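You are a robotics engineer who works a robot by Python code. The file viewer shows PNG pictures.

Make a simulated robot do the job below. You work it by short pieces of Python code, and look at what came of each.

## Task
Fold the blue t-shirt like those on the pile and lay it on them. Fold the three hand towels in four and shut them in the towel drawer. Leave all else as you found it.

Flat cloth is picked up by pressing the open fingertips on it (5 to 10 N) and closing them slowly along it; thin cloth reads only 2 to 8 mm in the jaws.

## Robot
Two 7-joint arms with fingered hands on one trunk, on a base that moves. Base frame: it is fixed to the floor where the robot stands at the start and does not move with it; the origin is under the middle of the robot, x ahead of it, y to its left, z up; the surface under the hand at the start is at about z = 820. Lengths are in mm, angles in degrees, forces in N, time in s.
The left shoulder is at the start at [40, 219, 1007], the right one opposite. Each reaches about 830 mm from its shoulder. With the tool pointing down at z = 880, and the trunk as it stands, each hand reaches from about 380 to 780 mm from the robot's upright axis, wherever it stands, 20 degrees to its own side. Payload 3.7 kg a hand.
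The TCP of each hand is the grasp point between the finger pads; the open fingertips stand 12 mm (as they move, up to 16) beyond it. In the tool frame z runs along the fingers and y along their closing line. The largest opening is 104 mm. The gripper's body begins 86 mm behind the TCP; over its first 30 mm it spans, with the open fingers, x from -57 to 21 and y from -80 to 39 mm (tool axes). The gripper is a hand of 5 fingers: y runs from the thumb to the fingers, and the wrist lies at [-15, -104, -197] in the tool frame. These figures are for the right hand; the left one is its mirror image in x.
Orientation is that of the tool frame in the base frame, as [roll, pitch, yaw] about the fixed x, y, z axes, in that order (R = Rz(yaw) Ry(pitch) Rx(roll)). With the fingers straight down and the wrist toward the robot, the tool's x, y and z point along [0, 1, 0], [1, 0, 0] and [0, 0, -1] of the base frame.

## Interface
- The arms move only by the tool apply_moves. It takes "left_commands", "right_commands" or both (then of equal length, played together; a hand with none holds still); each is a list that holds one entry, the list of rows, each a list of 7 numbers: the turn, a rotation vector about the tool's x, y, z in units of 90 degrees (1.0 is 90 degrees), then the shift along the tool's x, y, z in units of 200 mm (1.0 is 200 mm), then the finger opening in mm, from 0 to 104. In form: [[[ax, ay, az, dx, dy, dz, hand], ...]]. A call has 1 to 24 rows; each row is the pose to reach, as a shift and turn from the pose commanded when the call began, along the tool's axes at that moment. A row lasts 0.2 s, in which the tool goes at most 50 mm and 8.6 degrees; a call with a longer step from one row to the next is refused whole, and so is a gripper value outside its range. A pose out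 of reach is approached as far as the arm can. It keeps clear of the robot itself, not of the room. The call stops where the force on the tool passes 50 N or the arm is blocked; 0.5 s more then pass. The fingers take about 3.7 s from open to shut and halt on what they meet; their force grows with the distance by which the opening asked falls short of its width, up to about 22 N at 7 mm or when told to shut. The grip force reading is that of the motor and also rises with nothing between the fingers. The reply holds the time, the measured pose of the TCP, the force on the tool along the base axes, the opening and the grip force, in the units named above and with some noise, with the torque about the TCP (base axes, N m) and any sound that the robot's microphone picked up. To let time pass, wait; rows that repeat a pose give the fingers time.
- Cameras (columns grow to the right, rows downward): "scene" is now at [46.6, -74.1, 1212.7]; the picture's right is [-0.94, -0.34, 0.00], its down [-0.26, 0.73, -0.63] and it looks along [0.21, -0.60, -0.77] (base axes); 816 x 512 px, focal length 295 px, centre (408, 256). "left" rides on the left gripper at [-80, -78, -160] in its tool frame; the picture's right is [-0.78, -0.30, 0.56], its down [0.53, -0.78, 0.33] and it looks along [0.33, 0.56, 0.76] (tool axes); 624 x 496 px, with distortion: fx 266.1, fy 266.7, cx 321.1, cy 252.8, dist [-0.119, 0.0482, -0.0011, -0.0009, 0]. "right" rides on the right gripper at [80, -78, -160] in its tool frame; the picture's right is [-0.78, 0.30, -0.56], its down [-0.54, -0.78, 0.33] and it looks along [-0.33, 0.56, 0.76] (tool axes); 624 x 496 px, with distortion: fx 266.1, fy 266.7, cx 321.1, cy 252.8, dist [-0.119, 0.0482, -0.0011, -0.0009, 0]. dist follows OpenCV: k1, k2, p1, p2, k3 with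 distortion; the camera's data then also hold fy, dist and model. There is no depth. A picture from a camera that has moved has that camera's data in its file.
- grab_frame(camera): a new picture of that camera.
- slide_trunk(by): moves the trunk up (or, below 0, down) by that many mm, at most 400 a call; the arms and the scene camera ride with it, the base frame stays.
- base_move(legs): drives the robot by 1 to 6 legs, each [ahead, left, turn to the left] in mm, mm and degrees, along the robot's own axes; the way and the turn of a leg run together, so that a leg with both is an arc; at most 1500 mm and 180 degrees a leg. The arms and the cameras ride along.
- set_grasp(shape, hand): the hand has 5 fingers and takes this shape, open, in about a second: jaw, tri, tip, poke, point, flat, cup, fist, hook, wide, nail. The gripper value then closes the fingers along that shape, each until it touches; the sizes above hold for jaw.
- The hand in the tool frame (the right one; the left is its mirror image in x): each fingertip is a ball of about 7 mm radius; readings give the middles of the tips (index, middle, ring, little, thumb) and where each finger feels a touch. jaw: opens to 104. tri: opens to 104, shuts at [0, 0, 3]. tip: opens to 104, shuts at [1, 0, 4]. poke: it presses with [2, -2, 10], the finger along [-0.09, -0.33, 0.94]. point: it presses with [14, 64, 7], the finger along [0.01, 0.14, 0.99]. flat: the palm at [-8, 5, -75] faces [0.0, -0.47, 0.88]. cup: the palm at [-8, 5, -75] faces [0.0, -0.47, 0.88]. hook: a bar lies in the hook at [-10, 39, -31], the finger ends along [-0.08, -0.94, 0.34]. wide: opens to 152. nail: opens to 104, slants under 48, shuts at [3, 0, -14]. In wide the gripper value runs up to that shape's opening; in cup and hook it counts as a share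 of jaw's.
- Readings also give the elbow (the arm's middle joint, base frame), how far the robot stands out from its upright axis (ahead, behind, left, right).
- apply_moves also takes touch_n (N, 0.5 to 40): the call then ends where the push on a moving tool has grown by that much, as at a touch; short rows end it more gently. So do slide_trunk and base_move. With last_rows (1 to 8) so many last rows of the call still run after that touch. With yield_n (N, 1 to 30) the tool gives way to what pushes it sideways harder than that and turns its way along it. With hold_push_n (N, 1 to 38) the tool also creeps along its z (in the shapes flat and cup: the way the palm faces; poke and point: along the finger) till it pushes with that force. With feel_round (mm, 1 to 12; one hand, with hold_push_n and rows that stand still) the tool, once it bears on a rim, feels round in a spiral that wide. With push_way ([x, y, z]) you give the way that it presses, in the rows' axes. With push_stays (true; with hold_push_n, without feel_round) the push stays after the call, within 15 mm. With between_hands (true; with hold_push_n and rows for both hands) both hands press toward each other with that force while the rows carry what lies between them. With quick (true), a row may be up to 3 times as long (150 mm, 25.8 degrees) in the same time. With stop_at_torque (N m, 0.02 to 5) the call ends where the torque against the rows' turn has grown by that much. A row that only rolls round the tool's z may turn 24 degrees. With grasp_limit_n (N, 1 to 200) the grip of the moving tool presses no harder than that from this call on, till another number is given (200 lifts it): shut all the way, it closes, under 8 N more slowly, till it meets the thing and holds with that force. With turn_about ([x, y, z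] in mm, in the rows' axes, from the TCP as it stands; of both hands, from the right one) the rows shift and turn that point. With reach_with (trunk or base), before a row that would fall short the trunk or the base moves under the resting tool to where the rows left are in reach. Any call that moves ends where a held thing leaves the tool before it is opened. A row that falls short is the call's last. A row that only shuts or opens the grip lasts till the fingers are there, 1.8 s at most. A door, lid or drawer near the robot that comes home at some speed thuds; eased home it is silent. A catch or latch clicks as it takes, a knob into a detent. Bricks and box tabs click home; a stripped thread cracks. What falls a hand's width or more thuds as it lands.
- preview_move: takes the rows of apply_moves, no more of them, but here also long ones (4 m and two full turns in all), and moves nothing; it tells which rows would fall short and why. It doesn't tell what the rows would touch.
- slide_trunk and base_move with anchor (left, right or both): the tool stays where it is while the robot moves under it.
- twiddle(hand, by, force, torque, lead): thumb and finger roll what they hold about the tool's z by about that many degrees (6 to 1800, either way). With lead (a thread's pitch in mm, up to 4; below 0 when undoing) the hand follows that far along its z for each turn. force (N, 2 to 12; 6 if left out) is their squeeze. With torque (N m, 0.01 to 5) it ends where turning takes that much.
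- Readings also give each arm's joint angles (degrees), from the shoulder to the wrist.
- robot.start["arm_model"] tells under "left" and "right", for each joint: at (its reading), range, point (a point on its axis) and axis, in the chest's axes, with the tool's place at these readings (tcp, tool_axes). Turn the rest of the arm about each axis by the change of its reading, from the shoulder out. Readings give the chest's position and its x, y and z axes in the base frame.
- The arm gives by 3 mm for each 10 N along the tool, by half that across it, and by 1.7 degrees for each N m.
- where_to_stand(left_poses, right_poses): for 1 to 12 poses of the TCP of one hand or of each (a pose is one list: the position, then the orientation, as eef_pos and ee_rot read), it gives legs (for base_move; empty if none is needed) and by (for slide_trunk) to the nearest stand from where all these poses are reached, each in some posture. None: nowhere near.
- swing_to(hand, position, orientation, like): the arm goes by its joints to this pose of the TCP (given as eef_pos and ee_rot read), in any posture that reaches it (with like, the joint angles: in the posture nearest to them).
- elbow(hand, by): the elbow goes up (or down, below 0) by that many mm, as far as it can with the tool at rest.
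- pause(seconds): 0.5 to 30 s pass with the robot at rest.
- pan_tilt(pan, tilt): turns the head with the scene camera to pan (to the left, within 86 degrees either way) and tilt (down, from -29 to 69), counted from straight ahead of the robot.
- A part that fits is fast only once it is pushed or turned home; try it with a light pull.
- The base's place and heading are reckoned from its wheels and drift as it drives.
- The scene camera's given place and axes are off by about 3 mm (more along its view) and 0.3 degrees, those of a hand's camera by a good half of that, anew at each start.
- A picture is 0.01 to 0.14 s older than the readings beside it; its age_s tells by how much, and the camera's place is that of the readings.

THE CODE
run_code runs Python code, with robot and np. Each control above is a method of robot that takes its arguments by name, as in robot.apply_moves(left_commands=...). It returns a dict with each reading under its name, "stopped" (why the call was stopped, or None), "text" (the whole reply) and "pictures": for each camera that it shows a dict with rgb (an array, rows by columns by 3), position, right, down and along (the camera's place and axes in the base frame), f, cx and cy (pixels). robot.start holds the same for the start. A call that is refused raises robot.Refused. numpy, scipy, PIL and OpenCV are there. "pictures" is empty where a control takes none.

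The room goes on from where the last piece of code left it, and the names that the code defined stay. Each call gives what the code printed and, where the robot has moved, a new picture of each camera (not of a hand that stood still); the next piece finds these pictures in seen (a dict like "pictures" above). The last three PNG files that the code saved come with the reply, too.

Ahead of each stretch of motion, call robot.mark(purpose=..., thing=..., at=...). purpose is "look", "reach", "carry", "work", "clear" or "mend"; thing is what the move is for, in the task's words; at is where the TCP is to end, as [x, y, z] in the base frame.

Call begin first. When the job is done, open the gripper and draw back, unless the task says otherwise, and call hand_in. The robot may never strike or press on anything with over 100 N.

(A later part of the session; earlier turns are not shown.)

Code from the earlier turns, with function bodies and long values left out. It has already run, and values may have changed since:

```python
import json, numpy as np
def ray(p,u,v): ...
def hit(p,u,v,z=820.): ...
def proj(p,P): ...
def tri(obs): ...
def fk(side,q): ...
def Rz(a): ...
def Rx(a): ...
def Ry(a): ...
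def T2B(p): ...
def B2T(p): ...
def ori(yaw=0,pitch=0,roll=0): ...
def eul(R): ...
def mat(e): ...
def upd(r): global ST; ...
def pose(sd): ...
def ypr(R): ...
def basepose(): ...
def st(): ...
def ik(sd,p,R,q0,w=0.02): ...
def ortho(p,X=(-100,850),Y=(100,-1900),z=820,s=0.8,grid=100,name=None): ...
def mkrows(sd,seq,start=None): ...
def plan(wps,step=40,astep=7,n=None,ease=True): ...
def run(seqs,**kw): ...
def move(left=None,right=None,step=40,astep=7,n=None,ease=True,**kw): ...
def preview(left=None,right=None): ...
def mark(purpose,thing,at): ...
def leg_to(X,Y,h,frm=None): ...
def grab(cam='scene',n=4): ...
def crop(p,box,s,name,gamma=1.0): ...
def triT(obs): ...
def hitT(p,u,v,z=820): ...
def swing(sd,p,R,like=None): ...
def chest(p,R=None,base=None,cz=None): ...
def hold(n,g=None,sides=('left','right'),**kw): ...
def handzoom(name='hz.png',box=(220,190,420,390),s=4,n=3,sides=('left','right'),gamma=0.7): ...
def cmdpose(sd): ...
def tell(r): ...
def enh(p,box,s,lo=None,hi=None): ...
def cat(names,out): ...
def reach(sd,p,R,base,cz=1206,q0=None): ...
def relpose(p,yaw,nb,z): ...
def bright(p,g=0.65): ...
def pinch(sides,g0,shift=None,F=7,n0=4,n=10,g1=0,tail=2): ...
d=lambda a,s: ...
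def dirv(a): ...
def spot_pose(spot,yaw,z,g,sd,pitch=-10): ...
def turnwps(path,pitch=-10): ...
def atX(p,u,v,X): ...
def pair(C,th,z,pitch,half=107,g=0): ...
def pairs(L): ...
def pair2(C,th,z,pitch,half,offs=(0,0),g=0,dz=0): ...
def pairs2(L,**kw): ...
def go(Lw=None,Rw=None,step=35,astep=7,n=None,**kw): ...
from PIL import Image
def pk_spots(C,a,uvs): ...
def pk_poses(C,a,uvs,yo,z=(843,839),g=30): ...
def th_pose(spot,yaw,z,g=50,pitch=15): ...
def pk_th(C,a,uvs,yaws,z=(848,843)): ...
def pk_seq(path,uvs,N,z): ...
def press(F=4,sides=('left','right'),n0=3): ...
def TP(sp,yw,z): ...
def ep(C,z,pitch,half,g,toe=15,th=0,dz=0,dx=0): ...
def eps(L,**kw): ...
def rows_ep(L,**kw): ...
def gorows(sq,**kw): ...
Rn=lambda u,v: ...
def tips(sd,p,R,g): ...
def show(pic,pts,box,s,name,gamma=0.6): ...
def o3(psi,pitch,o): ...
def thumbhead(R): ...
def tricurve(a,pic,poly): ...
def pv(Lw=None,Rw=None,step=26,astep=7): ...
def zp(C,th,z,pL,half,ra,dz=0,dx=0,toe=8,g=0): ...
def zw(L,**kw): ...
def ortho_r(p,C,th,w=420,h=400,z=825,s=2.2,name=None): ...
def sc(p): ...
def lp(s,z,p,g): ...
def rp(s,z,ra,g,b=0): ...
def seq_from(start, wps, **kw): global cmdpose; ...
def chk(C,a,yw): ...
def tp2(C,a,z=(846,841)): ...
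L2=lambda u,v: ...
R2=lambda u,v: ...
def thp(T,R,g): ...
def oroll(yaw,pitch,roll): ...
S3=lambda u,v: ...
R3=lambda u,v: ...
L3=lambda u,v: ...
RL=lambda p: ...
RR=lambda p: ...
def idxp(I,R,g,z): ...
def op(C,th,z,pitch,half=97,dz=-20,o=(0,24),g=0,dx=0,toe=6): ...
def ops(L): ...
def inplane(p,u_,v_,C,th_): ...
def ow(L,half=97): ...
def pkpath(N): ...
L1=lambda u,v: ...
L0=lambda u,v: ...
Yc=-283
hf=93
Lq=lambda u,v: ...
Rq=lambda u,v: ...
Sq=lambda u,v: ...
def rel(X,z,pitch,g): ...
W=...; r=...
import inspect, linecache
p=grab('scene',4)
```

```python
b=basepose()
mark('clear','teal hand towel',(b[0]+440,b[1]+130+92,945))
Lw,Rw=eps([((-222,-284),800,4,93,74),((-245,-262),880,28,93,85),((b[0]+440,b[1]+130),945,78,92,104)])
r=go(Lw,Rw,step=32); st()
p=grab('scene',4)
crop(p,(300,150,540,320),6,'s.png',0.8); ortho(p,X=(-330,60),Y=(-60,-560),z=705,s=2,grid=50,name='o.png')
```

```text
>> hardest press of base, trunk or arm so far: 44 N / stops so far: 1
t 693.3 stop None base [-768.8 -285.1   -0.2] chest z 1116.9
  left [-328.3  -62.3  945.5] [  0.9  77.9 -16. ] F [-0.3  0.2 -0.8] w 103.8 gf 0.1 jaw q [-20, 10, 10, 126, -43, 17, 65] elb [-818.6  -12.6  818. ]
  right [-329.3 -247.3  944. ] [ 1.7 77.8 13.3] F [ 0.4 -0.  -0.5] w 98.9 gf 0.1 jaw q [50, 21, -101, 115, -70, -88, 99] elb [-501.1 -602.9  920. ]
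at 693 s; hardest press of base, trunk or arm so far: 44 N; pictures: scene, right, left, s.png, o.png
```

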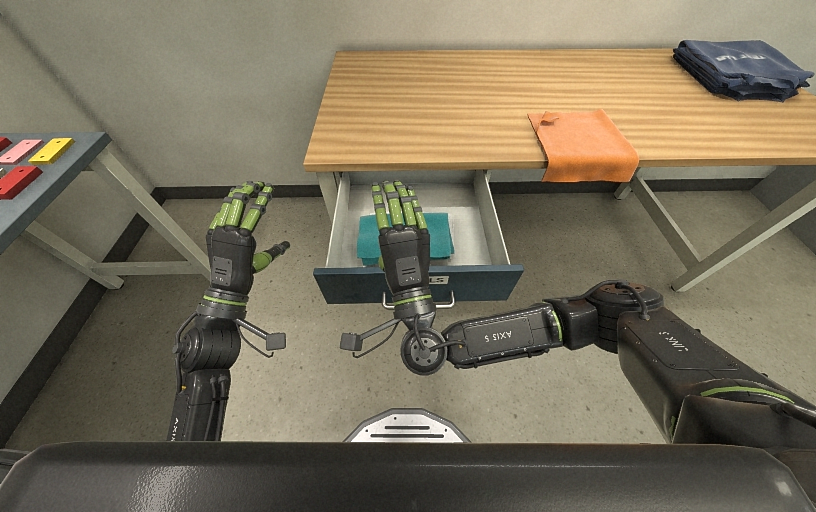

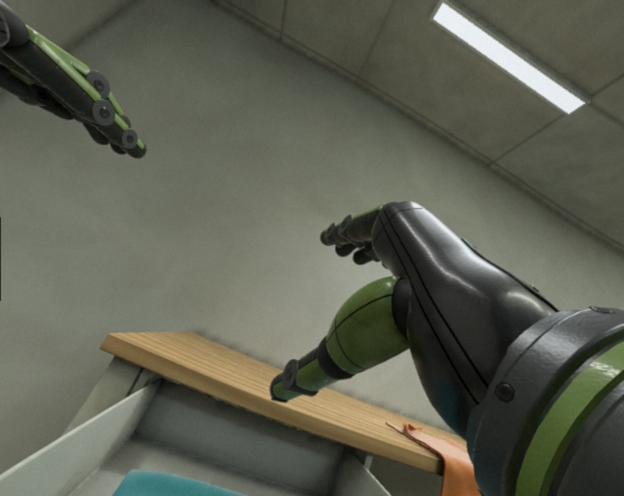

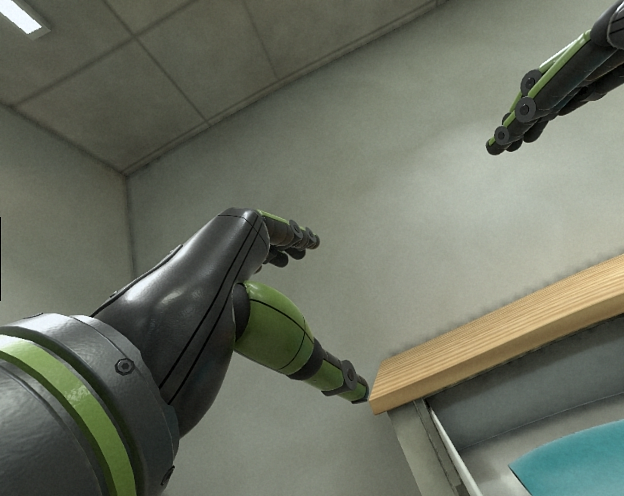

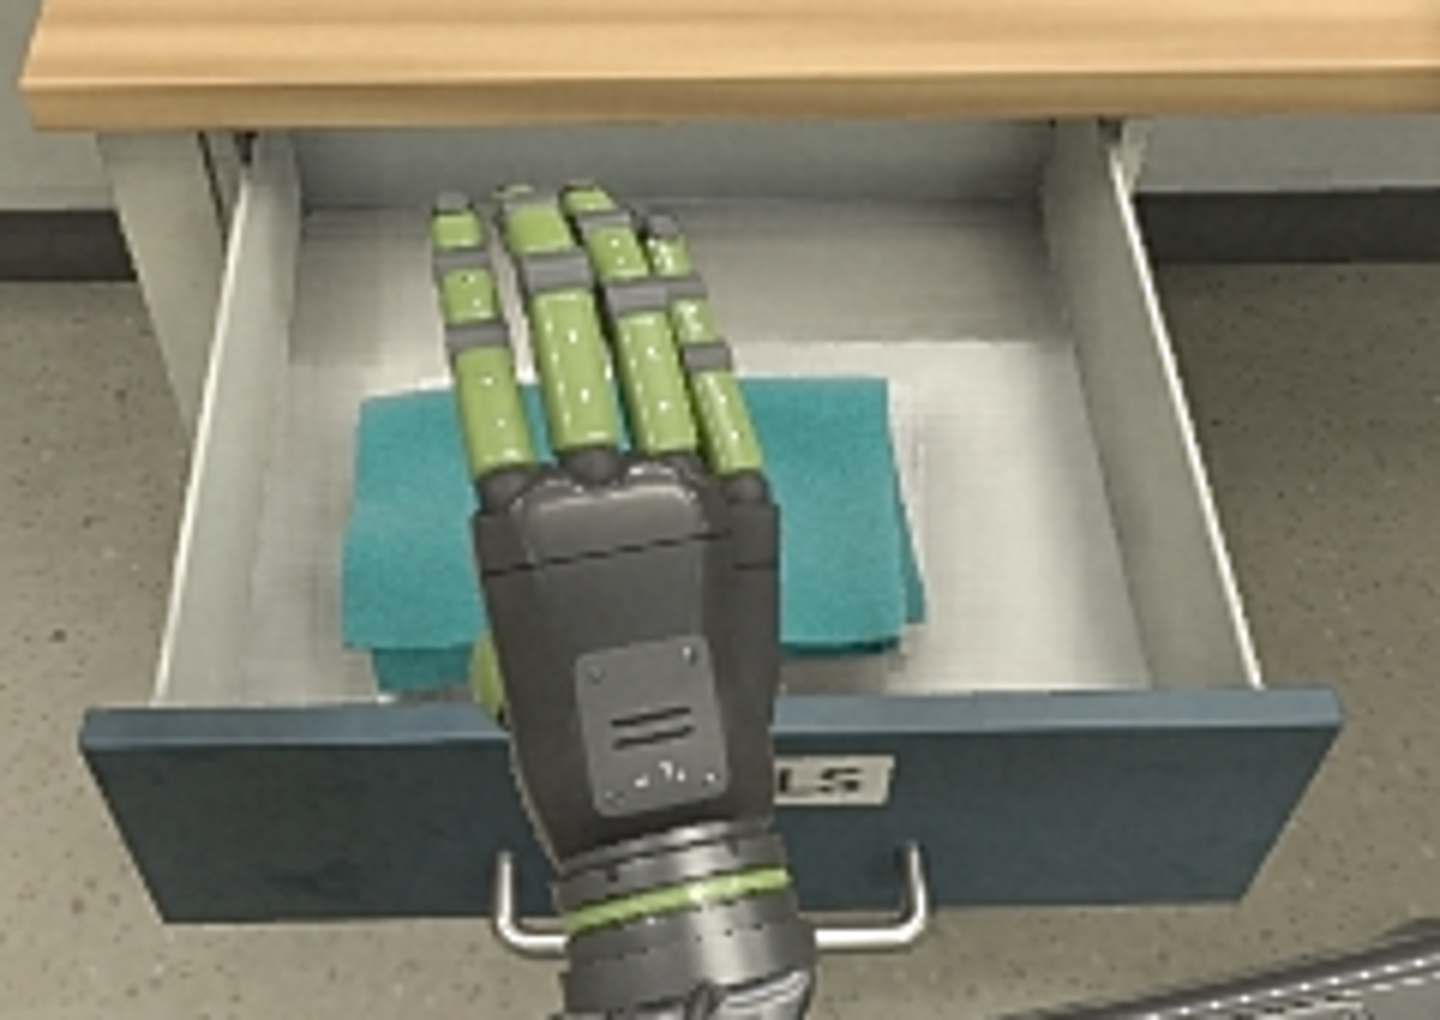

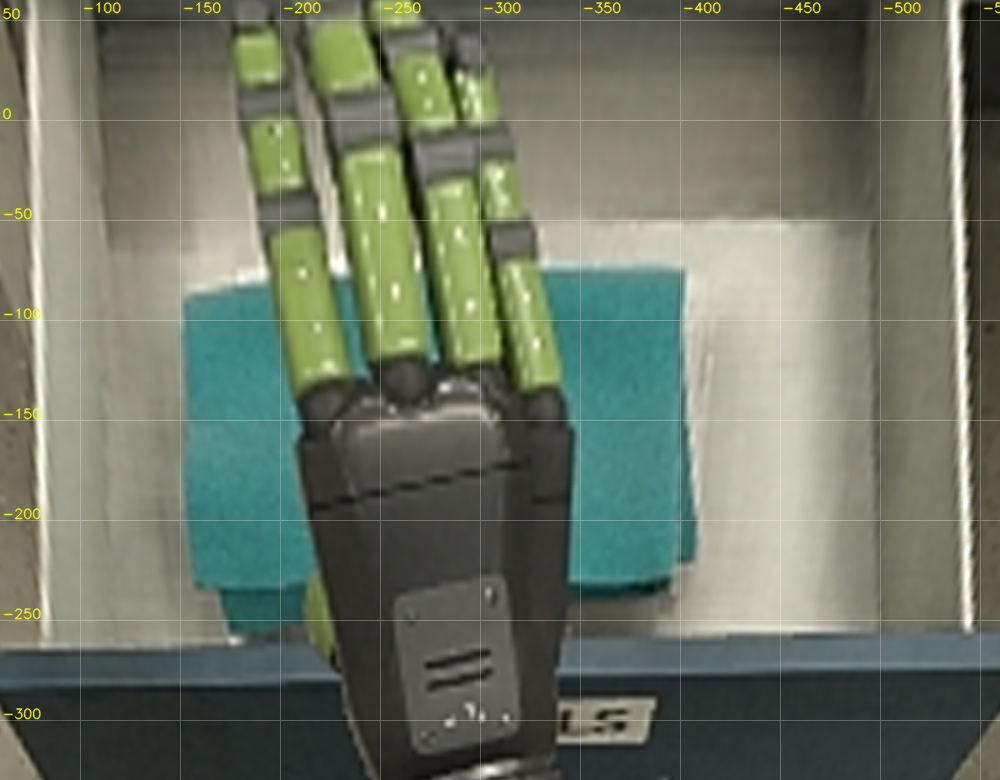

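```python
am=robot.start['arm_model']['right']
print(am.keys() if isinstance(am,dict) else type(am))
try: print([j['range'] for j in am['joints']])
except Exception as e: print(am)
b=basepose()
for off in (130,80):
    Lw,Rw=eps([((b[0]+480,b[1]+off),911,82,89,104),((b[0]+530,b[1]+off),872,82,89,104),((b[0]+612,b[1]+off),869,82,89,104),((b[0]+560,b[1]+off),908,82,89,104)])
    pv(Lw,Rw)
sq=plan({'left':Lw,'right':Rw},step=26)
print(robot.preview_move(**{sd+'_commands':[mkrows(sd,s)] for sd,s in sq.items()})['text'])
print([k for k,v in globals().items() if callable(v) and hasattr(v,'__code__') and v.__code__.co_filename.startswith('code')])
```

```text
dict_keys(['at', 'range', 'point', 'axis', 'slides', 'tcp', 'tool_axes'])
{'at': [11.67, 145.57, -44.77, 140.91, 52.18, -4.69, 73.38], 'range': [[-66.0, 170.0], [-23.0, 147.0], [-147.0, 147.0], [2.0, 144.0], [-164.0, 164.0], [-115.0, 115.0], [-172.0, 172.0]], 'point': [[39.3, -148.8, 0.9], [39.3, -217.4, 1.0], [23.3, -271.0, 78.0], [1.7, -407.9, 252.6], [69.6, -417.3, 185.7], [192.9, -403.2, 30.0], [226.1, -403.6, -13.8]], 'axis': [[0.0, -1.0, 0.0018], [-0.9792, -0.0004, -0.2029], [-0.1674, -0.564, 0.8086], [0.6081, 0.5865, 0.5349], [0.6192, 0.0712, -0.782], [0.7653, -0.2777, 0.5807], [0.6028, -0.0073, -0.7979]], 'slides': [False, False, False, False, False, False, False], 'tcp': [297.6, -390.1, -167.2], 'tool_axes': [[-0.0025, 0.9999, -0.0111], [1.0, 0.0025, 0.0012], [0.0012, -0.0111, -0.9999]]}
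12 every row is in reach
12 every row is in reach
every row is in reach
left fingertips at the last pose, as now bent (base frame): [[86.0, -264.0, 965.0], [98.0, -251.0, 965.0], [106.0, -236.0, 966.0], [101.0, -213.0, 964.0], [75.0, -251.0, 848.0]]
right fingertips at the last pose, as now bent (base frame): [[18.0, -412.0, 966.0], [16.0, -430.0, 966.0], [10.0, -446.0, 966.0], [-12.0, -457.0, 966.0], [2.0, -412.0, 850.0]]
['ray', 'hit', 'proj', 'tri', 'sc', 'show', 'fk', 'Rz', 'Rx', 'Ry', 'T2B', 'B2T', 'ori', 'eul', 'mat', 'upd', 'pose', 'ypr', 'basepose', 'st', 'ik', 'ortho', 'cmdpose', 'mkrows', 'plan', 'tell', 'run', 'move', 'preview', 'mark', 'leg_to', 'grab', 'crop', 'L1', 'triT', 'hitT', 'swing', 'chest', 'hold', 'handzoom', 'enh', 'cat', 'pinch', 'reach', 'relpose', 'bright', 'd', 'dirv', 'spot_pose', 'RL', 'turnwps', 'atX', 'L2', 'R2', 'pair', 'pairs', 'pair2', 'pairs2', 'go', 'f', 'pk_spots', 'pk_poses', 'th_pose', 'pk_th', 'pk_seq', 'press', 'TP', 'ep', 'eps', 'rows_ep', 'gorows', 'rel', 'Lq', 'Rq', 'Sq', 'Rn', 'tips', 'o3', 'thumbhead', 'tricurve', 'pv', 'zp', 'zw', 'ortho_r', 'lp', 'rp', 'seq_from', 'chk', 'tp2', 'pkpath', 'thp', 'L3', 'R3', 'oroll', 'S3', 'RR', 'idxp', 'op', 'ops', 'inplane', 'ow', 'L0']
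at 693 s; hardest press of base, trunk or arm so far: 44 N; pictures: scene
```

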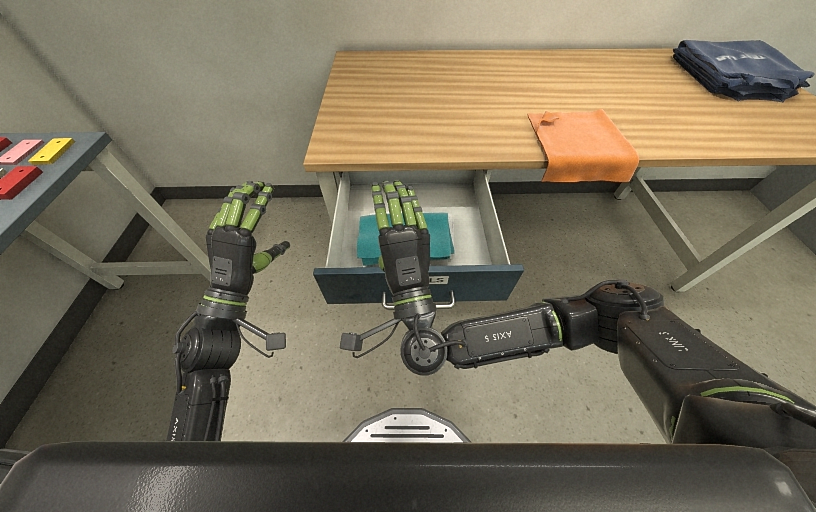

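```python
mark('reach','orange hand towel',(-135,-692,865))
r=upd(robot.base_move(legs=[leg_to(-575,-915,0)])); tell(r); st()
if not r['stopped']:
    p1=grab('scene',3); pl1=grab('left',3);pr1=grab('right',3)
    r=upd(robot.slide_trunk(by=-80)); tell(r); st()
    p=grab('scene',3); pl=grab('left',3);pr=grab('right',3)
    ortho(p,X=(-400,330),Y=(-400,-1100),s=1.4,grid=50,name='s.png')
    crop(pl,(300,260,624,496),3,'a.png',0.8);crop(pr,(0,260,324,496),3,'b.png',0.7);cat(['a.png','b.png'],'z.png')
```

```text
>> hardest press of base, trunk or arm so far: 44 N / stops so far: 1
t 697.4 stop None base [-571.9 -918.9    0.7] chest z 1116.8
  left [-136.4 -683.4  945.7] [  1.5  78.  -15.5] F [-0.3  0.2 -0.7] w 103.8 gf 0.1 jaw q [-20, 10, 10, 126, -43, 17, 65] elb [-626.6 -642.9  818.1]
  right [-133.2 -868.9  944.5] [ 1.3 78.3 15. ] F [ 0.3  0.  -0.7] w 98.9 gf 0.0 jaw q [50, 21, -101, 115, -70, -88, 100] elb [ -298.2 -1227.1   919.9]
  >> hardest press of base, trunk or arm so far: 44 N / stops so far: 1
t 698.9 stop None base [-571.9 -918.9    0.7] chest z 1036.7
  left [-136.6 -683.3  867.1] [  1.6  78.1 -15.7] F [-0.5  0.3 -0.6] w 103.8 gf 0.1 jaw q [-20, 10, 10, 126, -43, 17, 65] elb [-627.3 -641.8  737.8]
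  right [-133.2 -869.   865.8] [ 1.7 78.4 14.6] F [ 0.4  0.1 -0.8] w 98.9 gf 0.0 jaw q [50, 21, -101, 115, -70, -88, 100] elb [ -298.2 -1228.3   839.9]
at 699 s; hardest press of base, trunk or arm so far: 44 N; pictures: scene, right, left, s.png, z.png
```

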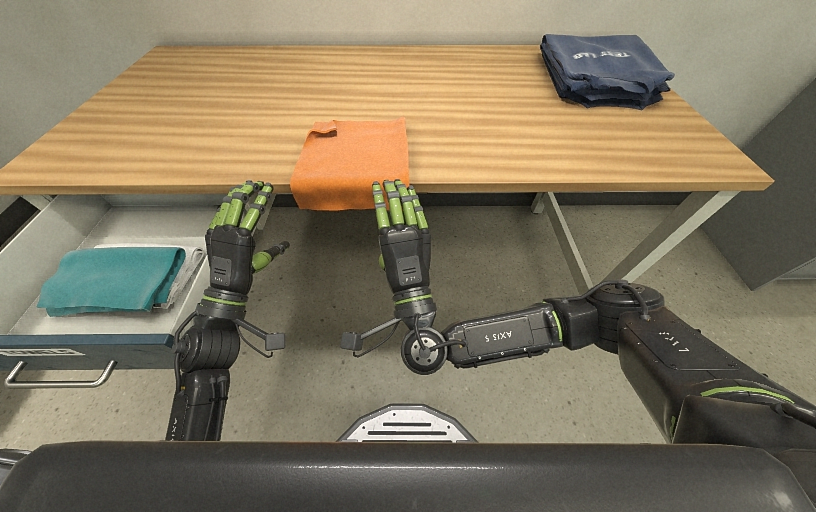

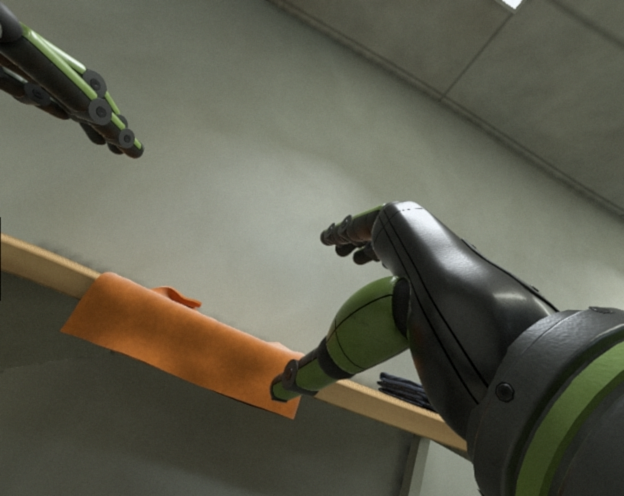

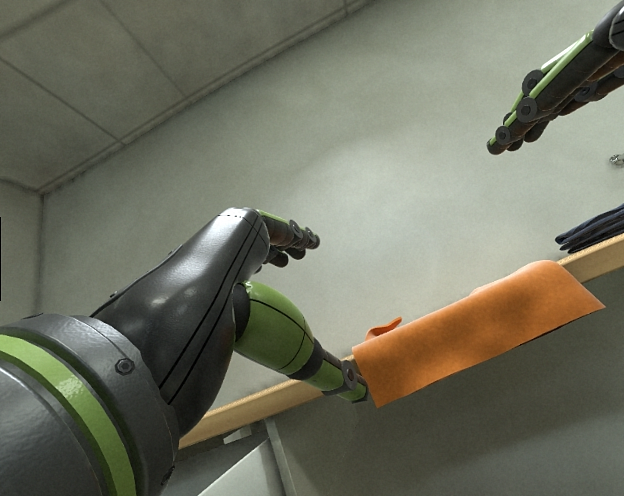

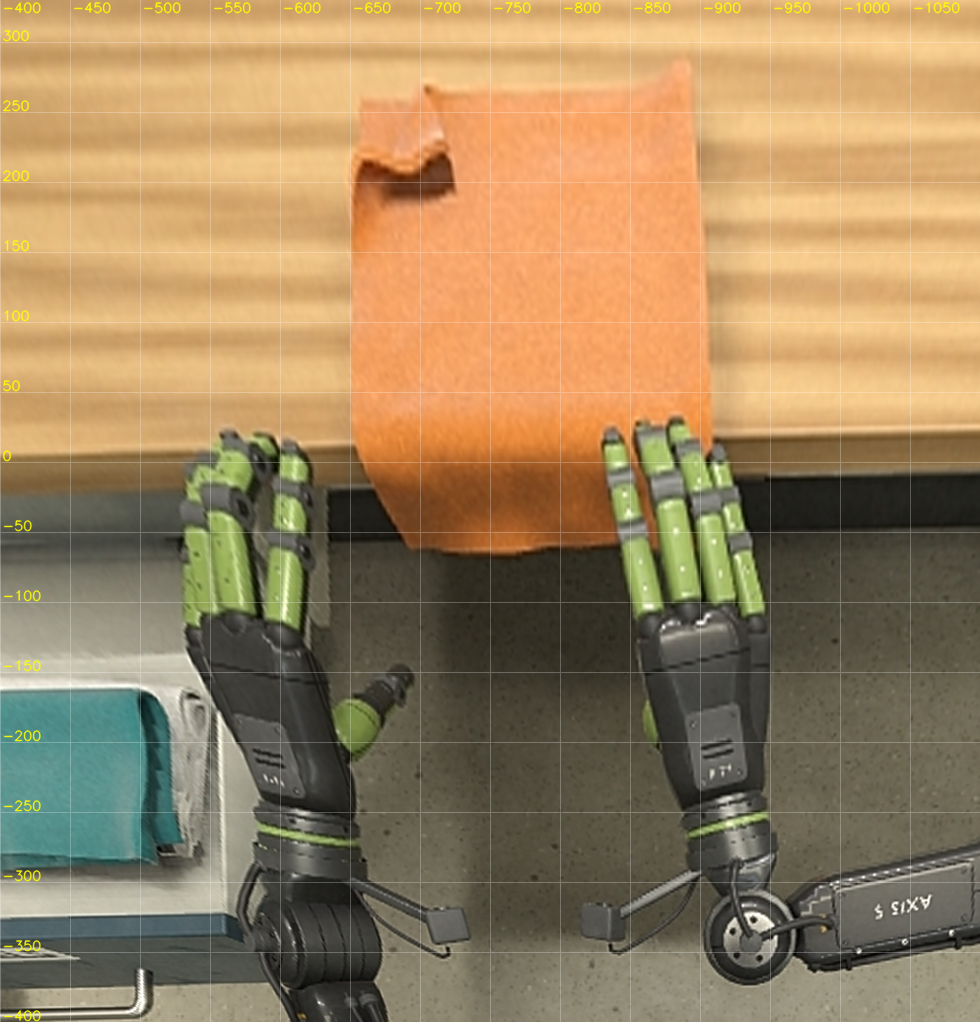

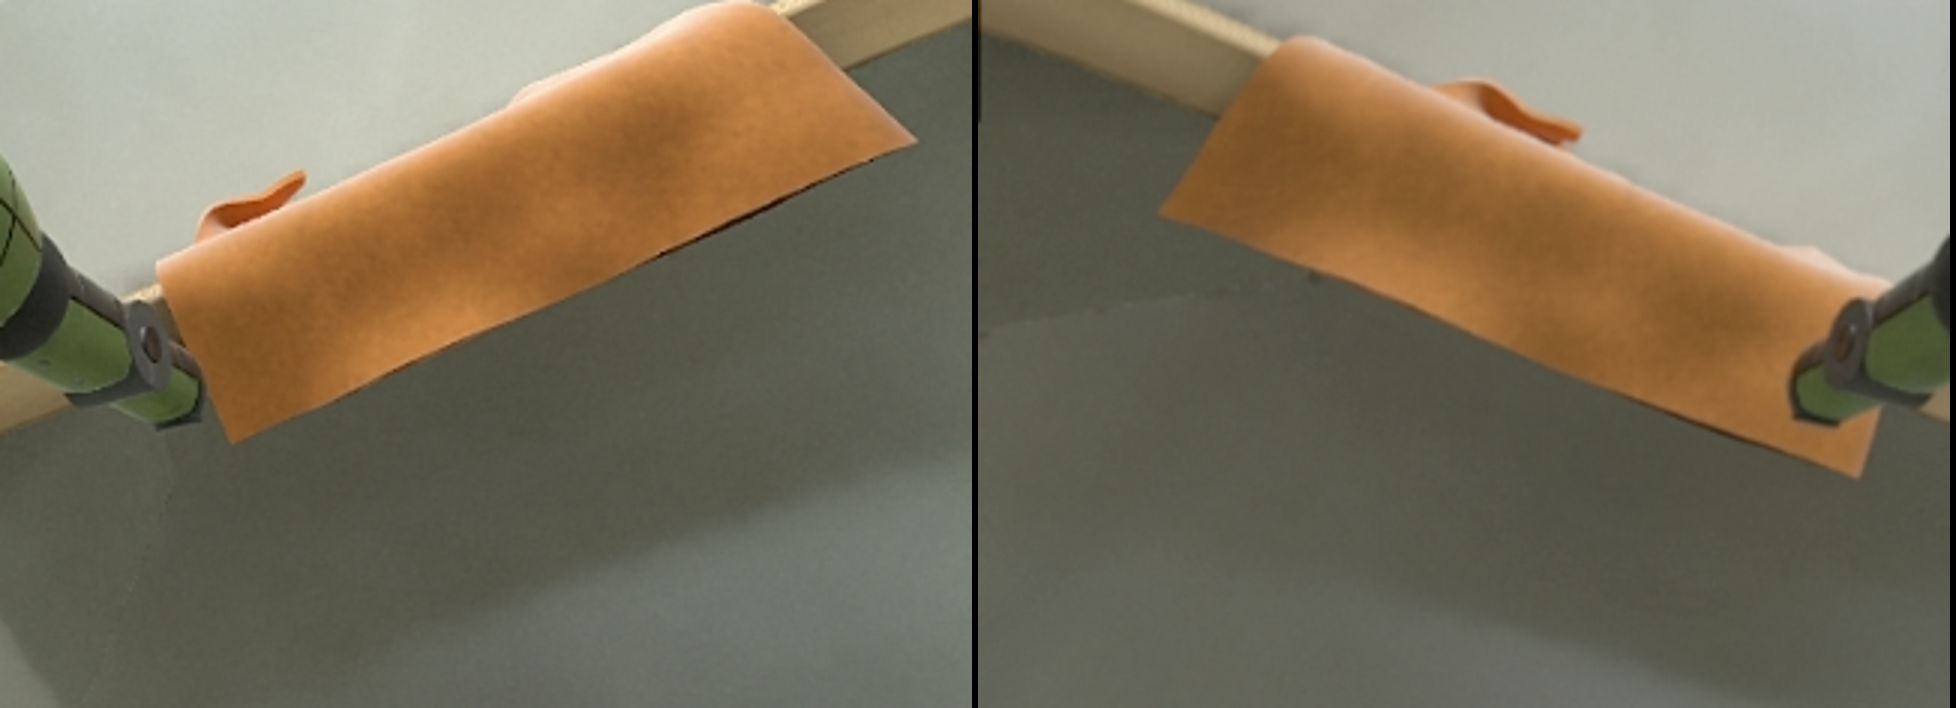

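```python
Lq=lambda u,v:(pl,300+u/3-.5,260+v/3-.5); Rq=lambda u,v:(pr,(u-978)/3-.5,260+v/3-.5)
print('left corner',triT([Lq(232,444),Rq(1158,214)]),triT([Lq(232,444),Rq(1158,214),(p,300,208)]))
print('right corner',triT([Lq(918,141),Rq(1860,478)]))
print('left side at table bottom',triT([Lq(185,340),Rq(1217,119)]),'top',triT([Lq(160,284),Rq(1268,58)]))
print('curl tip',triT([Lq(303,173),Rq(1582,130)]))
print('scene edge',[hitT(p,u,v,821) for u,v in [(150,185),(280,184),(450,182.5),(600,181.5)]])
print('scene1 edge');crop(p1,(150,130,600,300),4,'s1.png')
crop(p,(0,150,450,400),4,'s.png')
for X in (5,15,25): print(X,atX(pl,*Lq(847,70)[1:],X),atX(pl,*Lq(790,14)[1:],X),atX(pl,*Lq(960,18)[1:],X),atX(pr,*Rq(1000,35)[1:],X),atX(pr,*Rq(1200,112)[1:],X))
```

```text
left corner (array([ -18.3, -668.9,  764.7]), array([3.4, 3.4])) (array([  -4.7, -663.8,  762.6]), array([3.7, 4.6, 1.5]))
right corner (array([ -11.9, -913.7,  770.4]), array([3.2, 3.2]))
left side at table bottom (array([ -26. , -669.2,  799.9]), array([6.3, 6.3])) top (array([ -19.3, -667. ,  821.7]), array([5.2, 5.2]))
curl tip (array([ 165.7, -734.5,  849.6]), array([2.9, 2.9]))
scene edge [array([   1.3, -359.5,  821. ]), array([   9.4, -634.4,  821. ]), array([  20.7, -996.7,  821. ]), array([   29.7, -1319. ,   821. ])]
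scene1 edge
5 [   5.  -920.6  798.8] [   5.  -917.1  823.3] [   5.  -959.3  800.9] [   5.  -578.6  789.5] [   5.  -645.8  790.1]
15 [  15.  -926.5  797.9] [  15.  -923.   823.2] [  15.  -966.5  800.1] [  15.  -570.7  788.4] [  15.  -639.9  789. ]
25 [  25.  -932.5  797.1] [  25.  -928.9  823. ] [  25.  -973.7  799.3] [  25.  -562.8  787.3] [  25.  -634.1  788. ]
at 699 s; hardest press of base, trunk or arm so far: 44 N; pictures: s1.png, s.png
```

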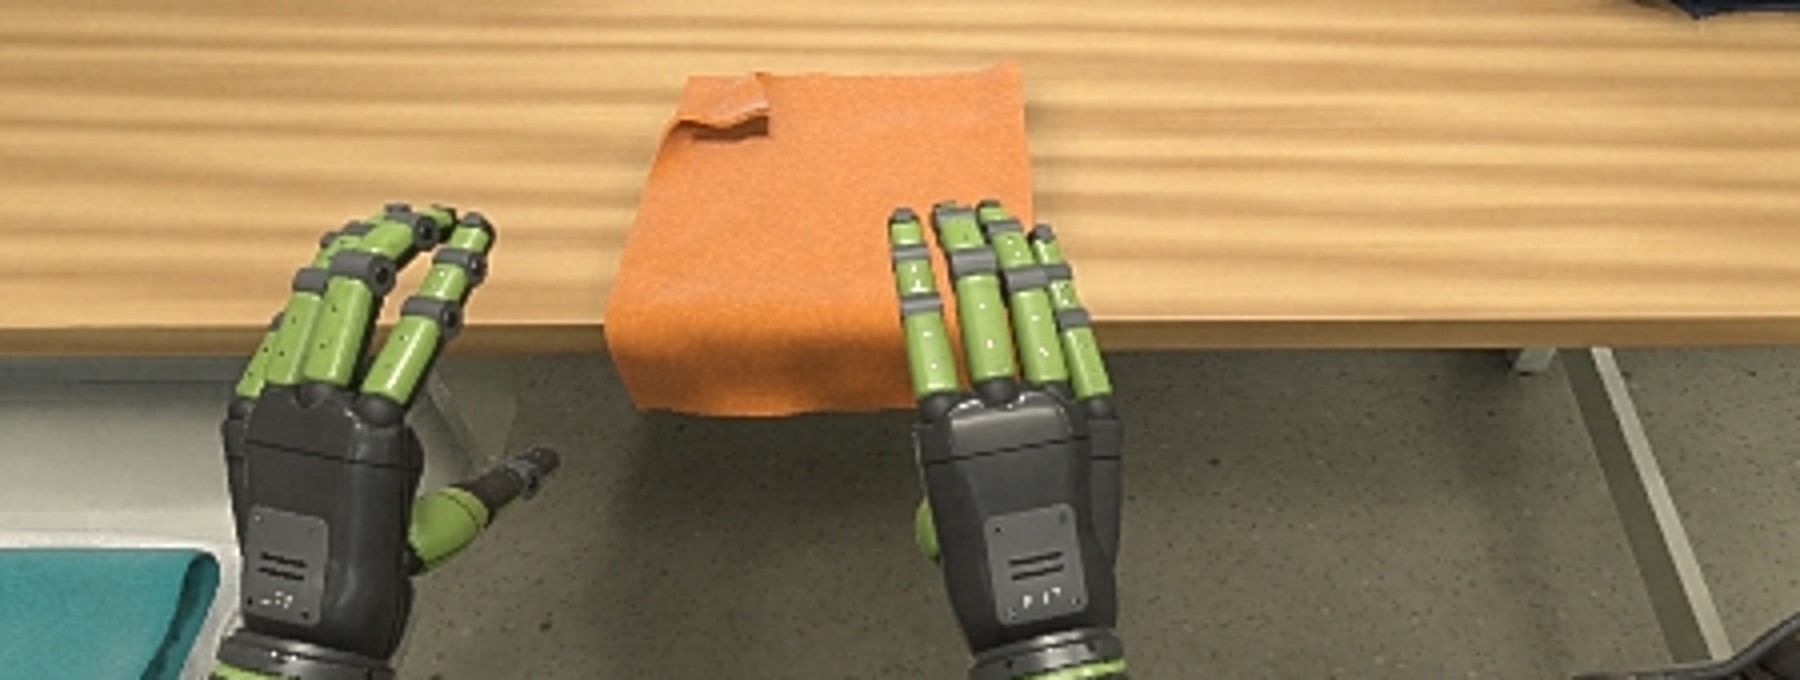

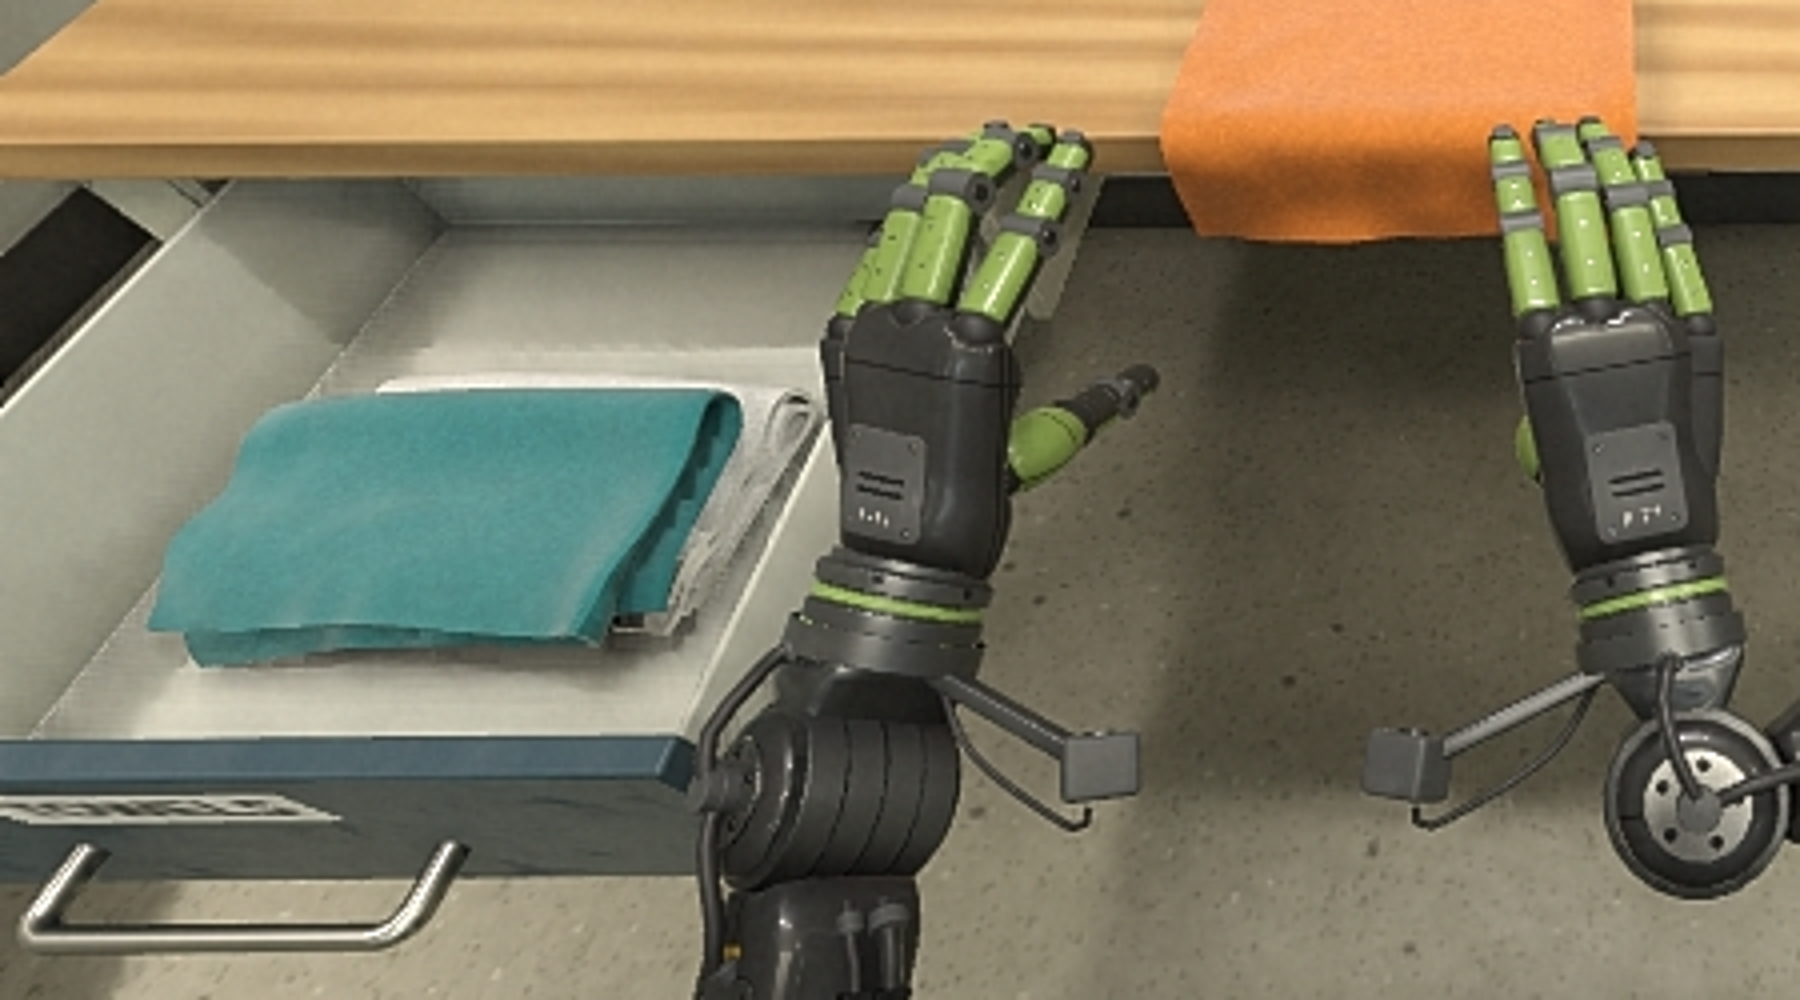

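```python
print('drawer corner',hitT(p,172.5,335,789),hitT(p,166,343,789),hitT(p,0,336,789),'side top',hitT(p,173,330,770),hitT(p,205,260,770))
crop(pl1,(300,300,624,496),3,'a.png',0.8);crop(pr1,(0,300,324,496),3,'b.png',0.7);cat(['a.png','b.png'],'z1.png')
crop(pl,(150,220,624,470),4,'l.png',0.8);crop(pr,(0,220,474,470),4,'r.png',0.7)
```

```text
drawer corner [-312.9 -541.1  789. ] [-325.8 -537.3  789. ] [-319.2 -270.7  789. ] side top [-297.2 -521.9  770. ] [-154.9 -514.9  770. ]
at 699 s; hardest press of base, trunk or arm so far: 44 N; pictures: z1.png, l.png, r.png
```

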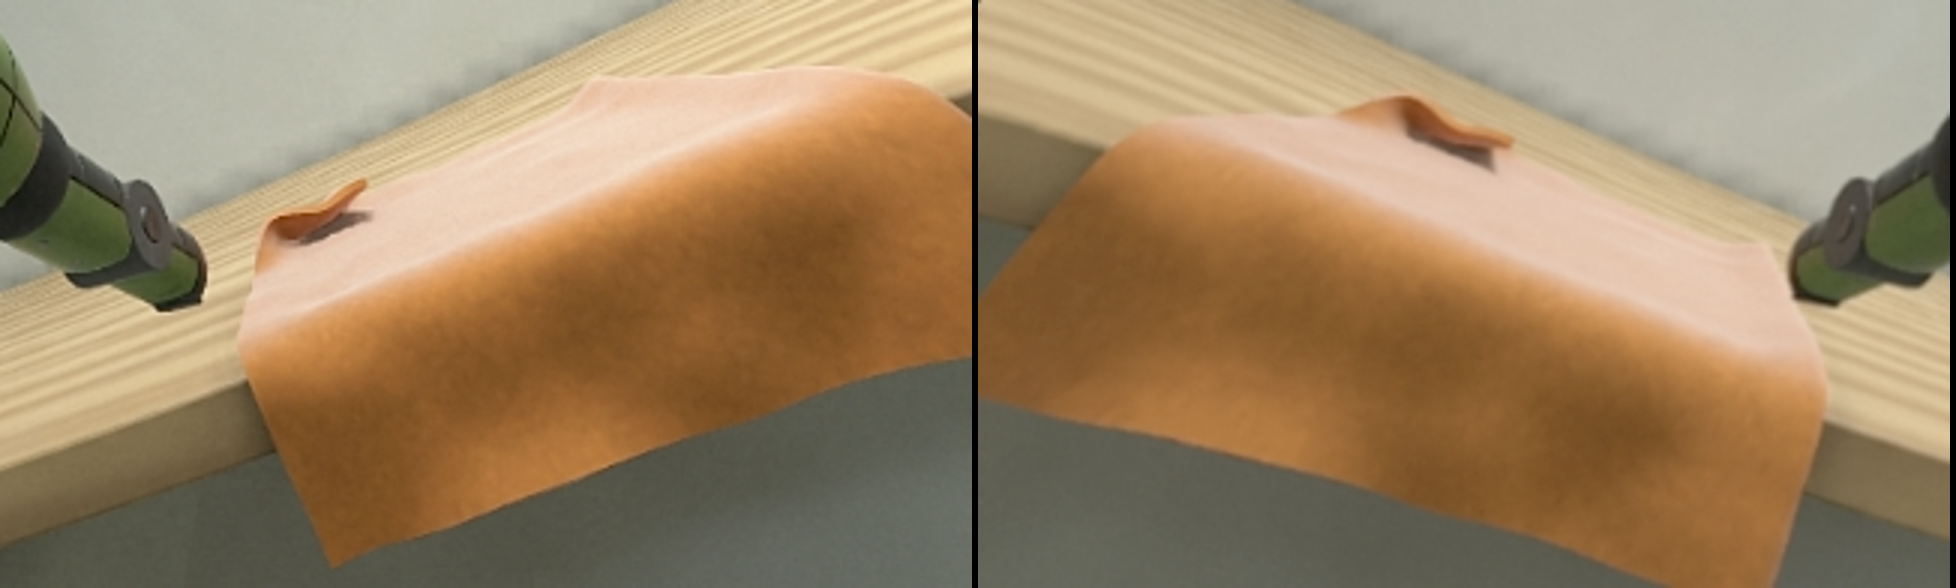

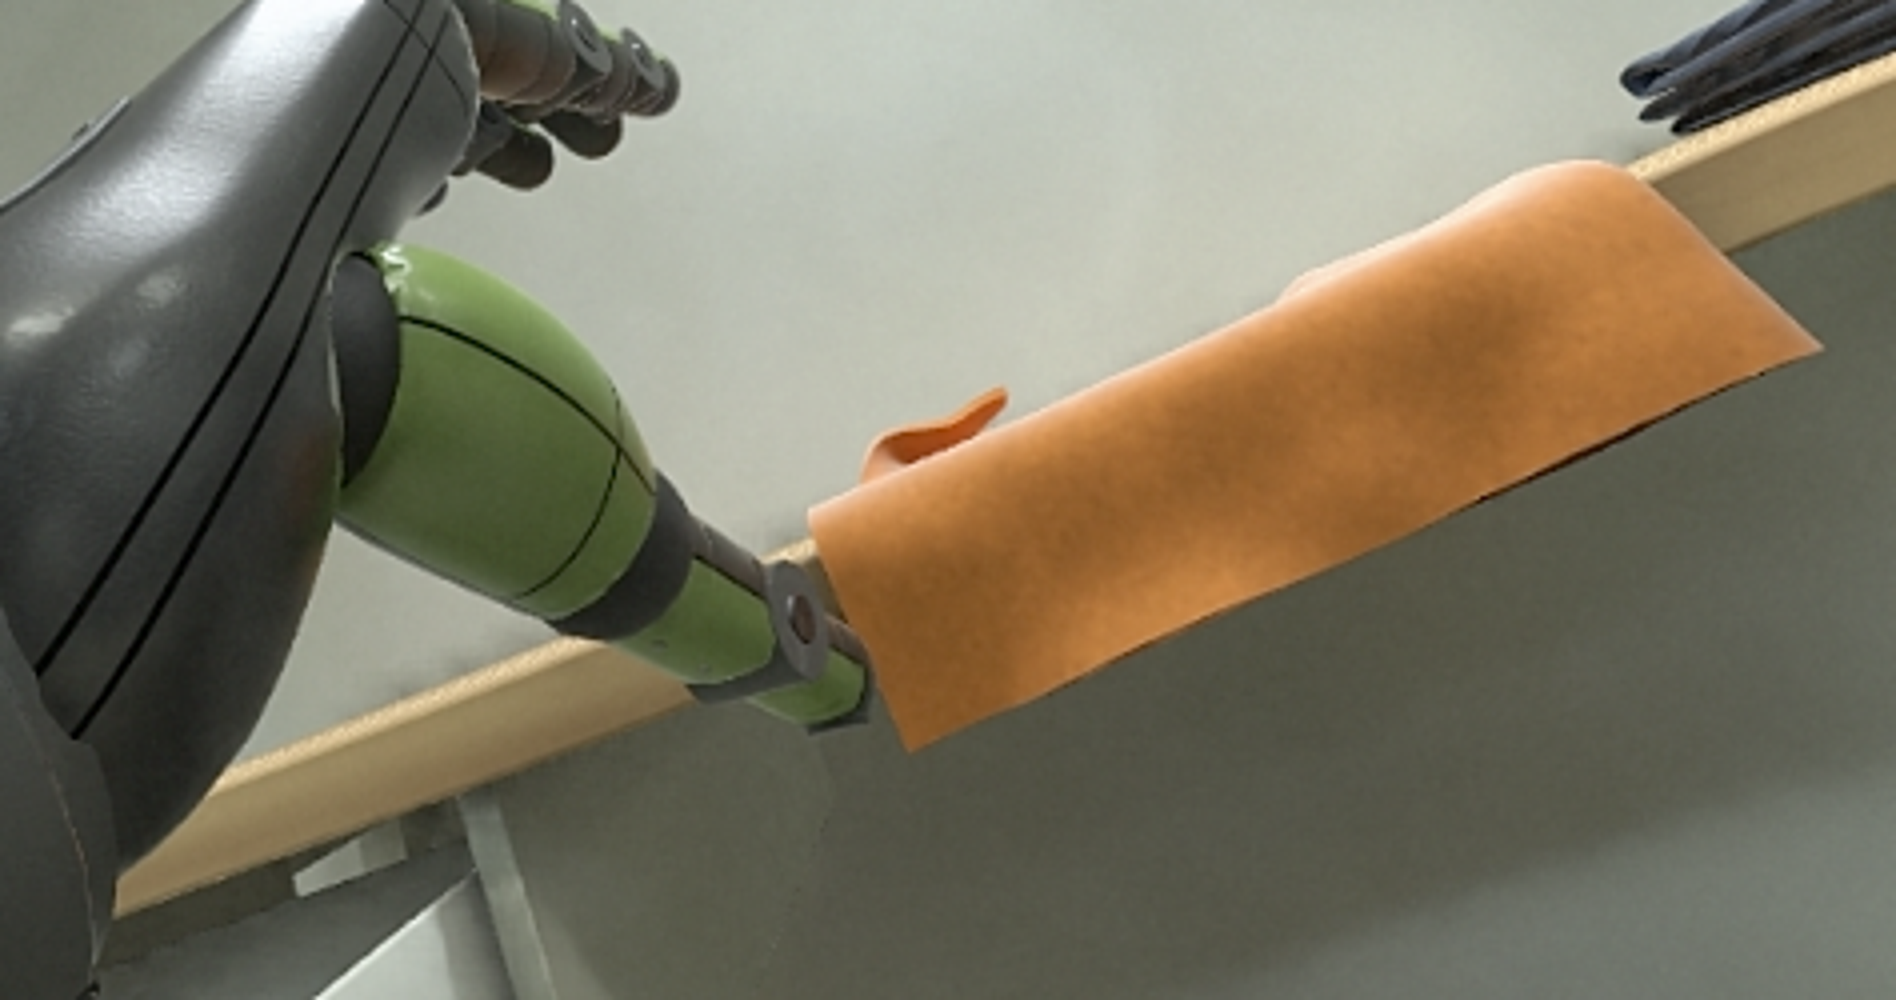

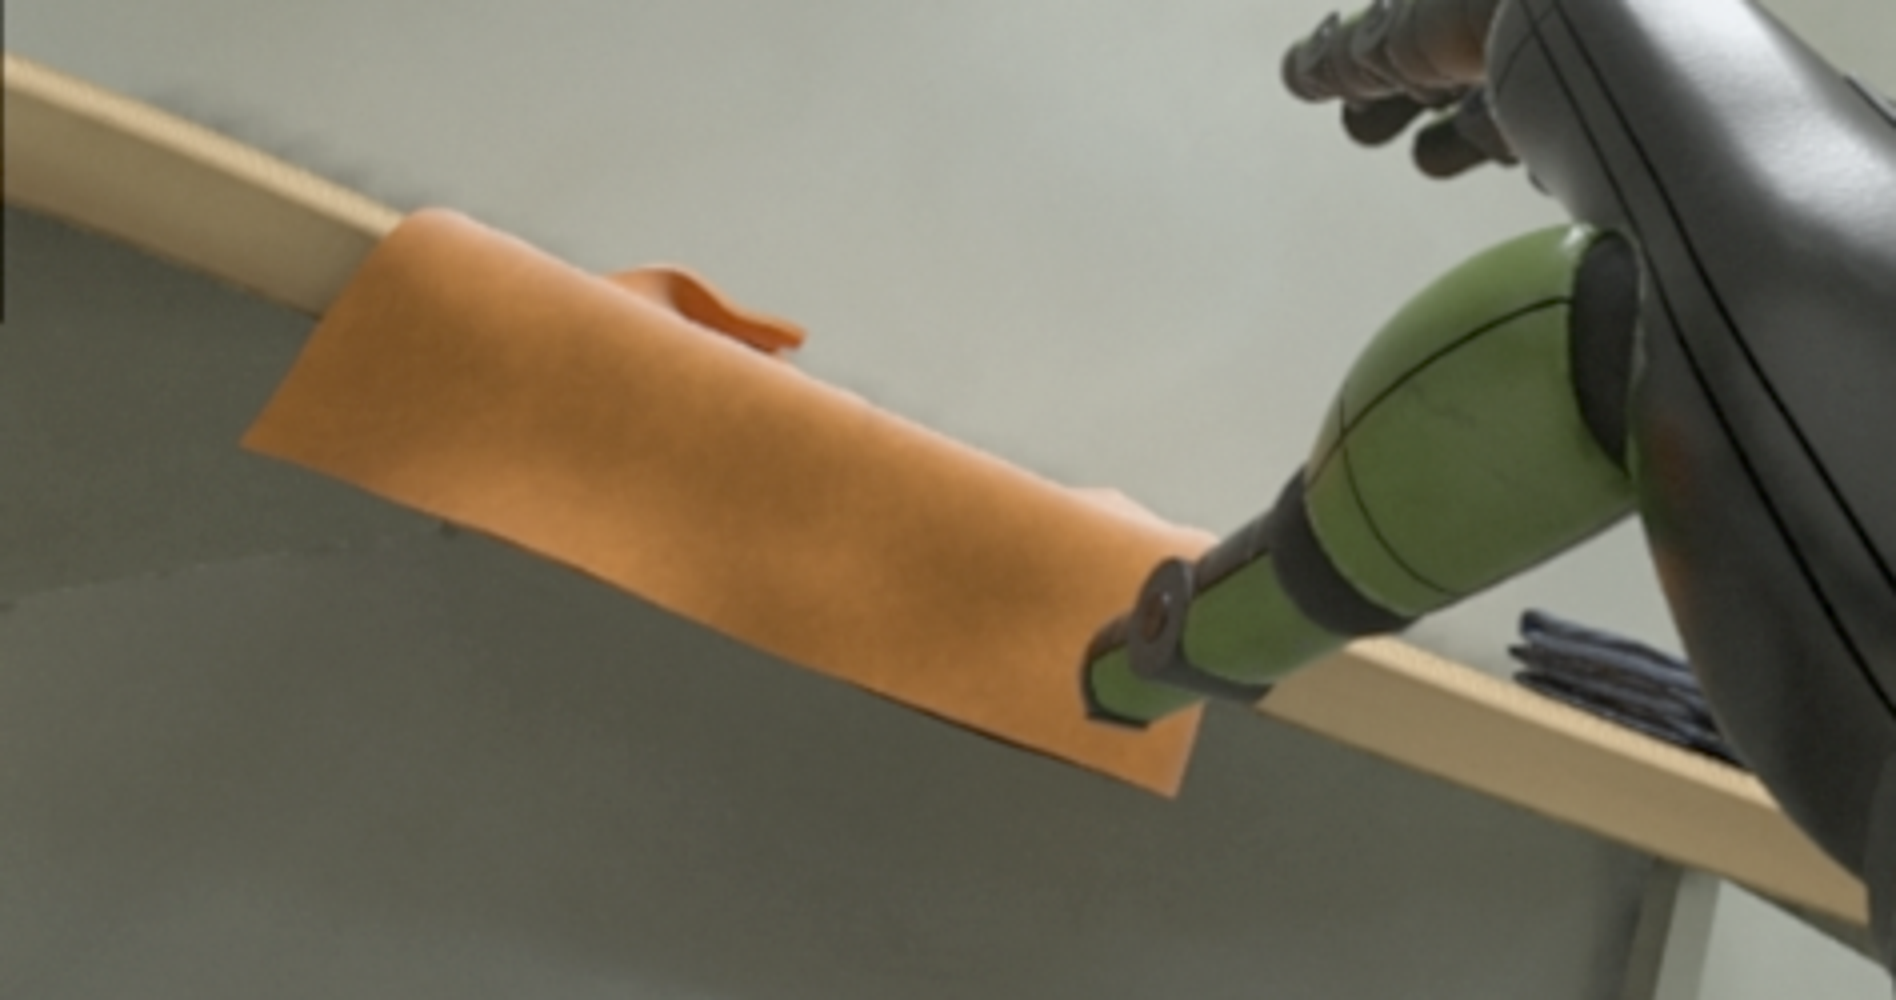

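```python
L1q=lambda u,v:(pl1,300+u/3-.5,300+v/3-.5); R1q=lambda u,v:(pr1,(u-978)/3-.5,300+v/3-.5)
L4=lambda u,v:(pl,150+u/4-.5,220+v/4-.5); R4=lambda u,v:(pr,u/4-.5,220+v/4-.5)
def plane(a,b):
    P=B2T(a[0]['position']); A=atX(*a,100)-P; Bq=atX(*b,100)-P; n=np.cross(A,Bq); return n/np.linalg.norm(n),P
def line(p1_,p2_,Ys):
    (n1,P1),(n2,P2)=p1_,p2_
    return [np.linalg.solve(np.array([n1,n2,[0,1,0]]),[n1@P1,n2@P2,y]).round(1) for y in Ys]
print('L bottom',line(plane(L1q(0,548),L1q(275,451)),plane(L4(400,822),L4(1730,250)),(-640,-700)))
print('L top',line(plane(L1q(0,473),L1q(245,378)),plane(L4(300,770),L4(1660,180)),(-640,-700)))
print('R bottom',line(plane(R1q(1806,492),R1q(1945,538)),plane(R4(315,315),R4(1500,802)),(-880,-940)))
print('R top',line(plane(R1q(1826,418),R1q(1945,460)),plane(R4(388,232),R4(1500,718)),(-880,-940)))
print('left corner L-L',triT([L1q(335,568),L4(910,752)]))
print('curl',triT([L1q(365,182),L4(1003,389)]),triT([R1q(1510,143),R4(803,335)]))
```

```text
L bottom [array([  15.9, -640. ,  793.8]), array([  16.3, -700. ,  794.8])]
L top [array([  19.7, -640. ,  819. ]), array([  25.9, -700. ,  819.5])]
R bottom [array([  17.9, -880. ,  790.6]), array([  19.1, -940. ,  790.8])]
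R top [array([  21.1, -880. ,  815.5]), array([  23.1, -940. ,  815.1])]
left corner L-L (array([ -12. , -668.5,  766.8]), array([0.6, 0.6]))
curl (array([ 165. , -734.6,  853.3]), array([0.3, 0.3])) (array([ 164.2, -734.8,  845.7]), array([0.3, 0.3]))
at 699 s; hardest press of base, trunk or arm so far: 44 N; pictures: none, as the robot has not moved
```

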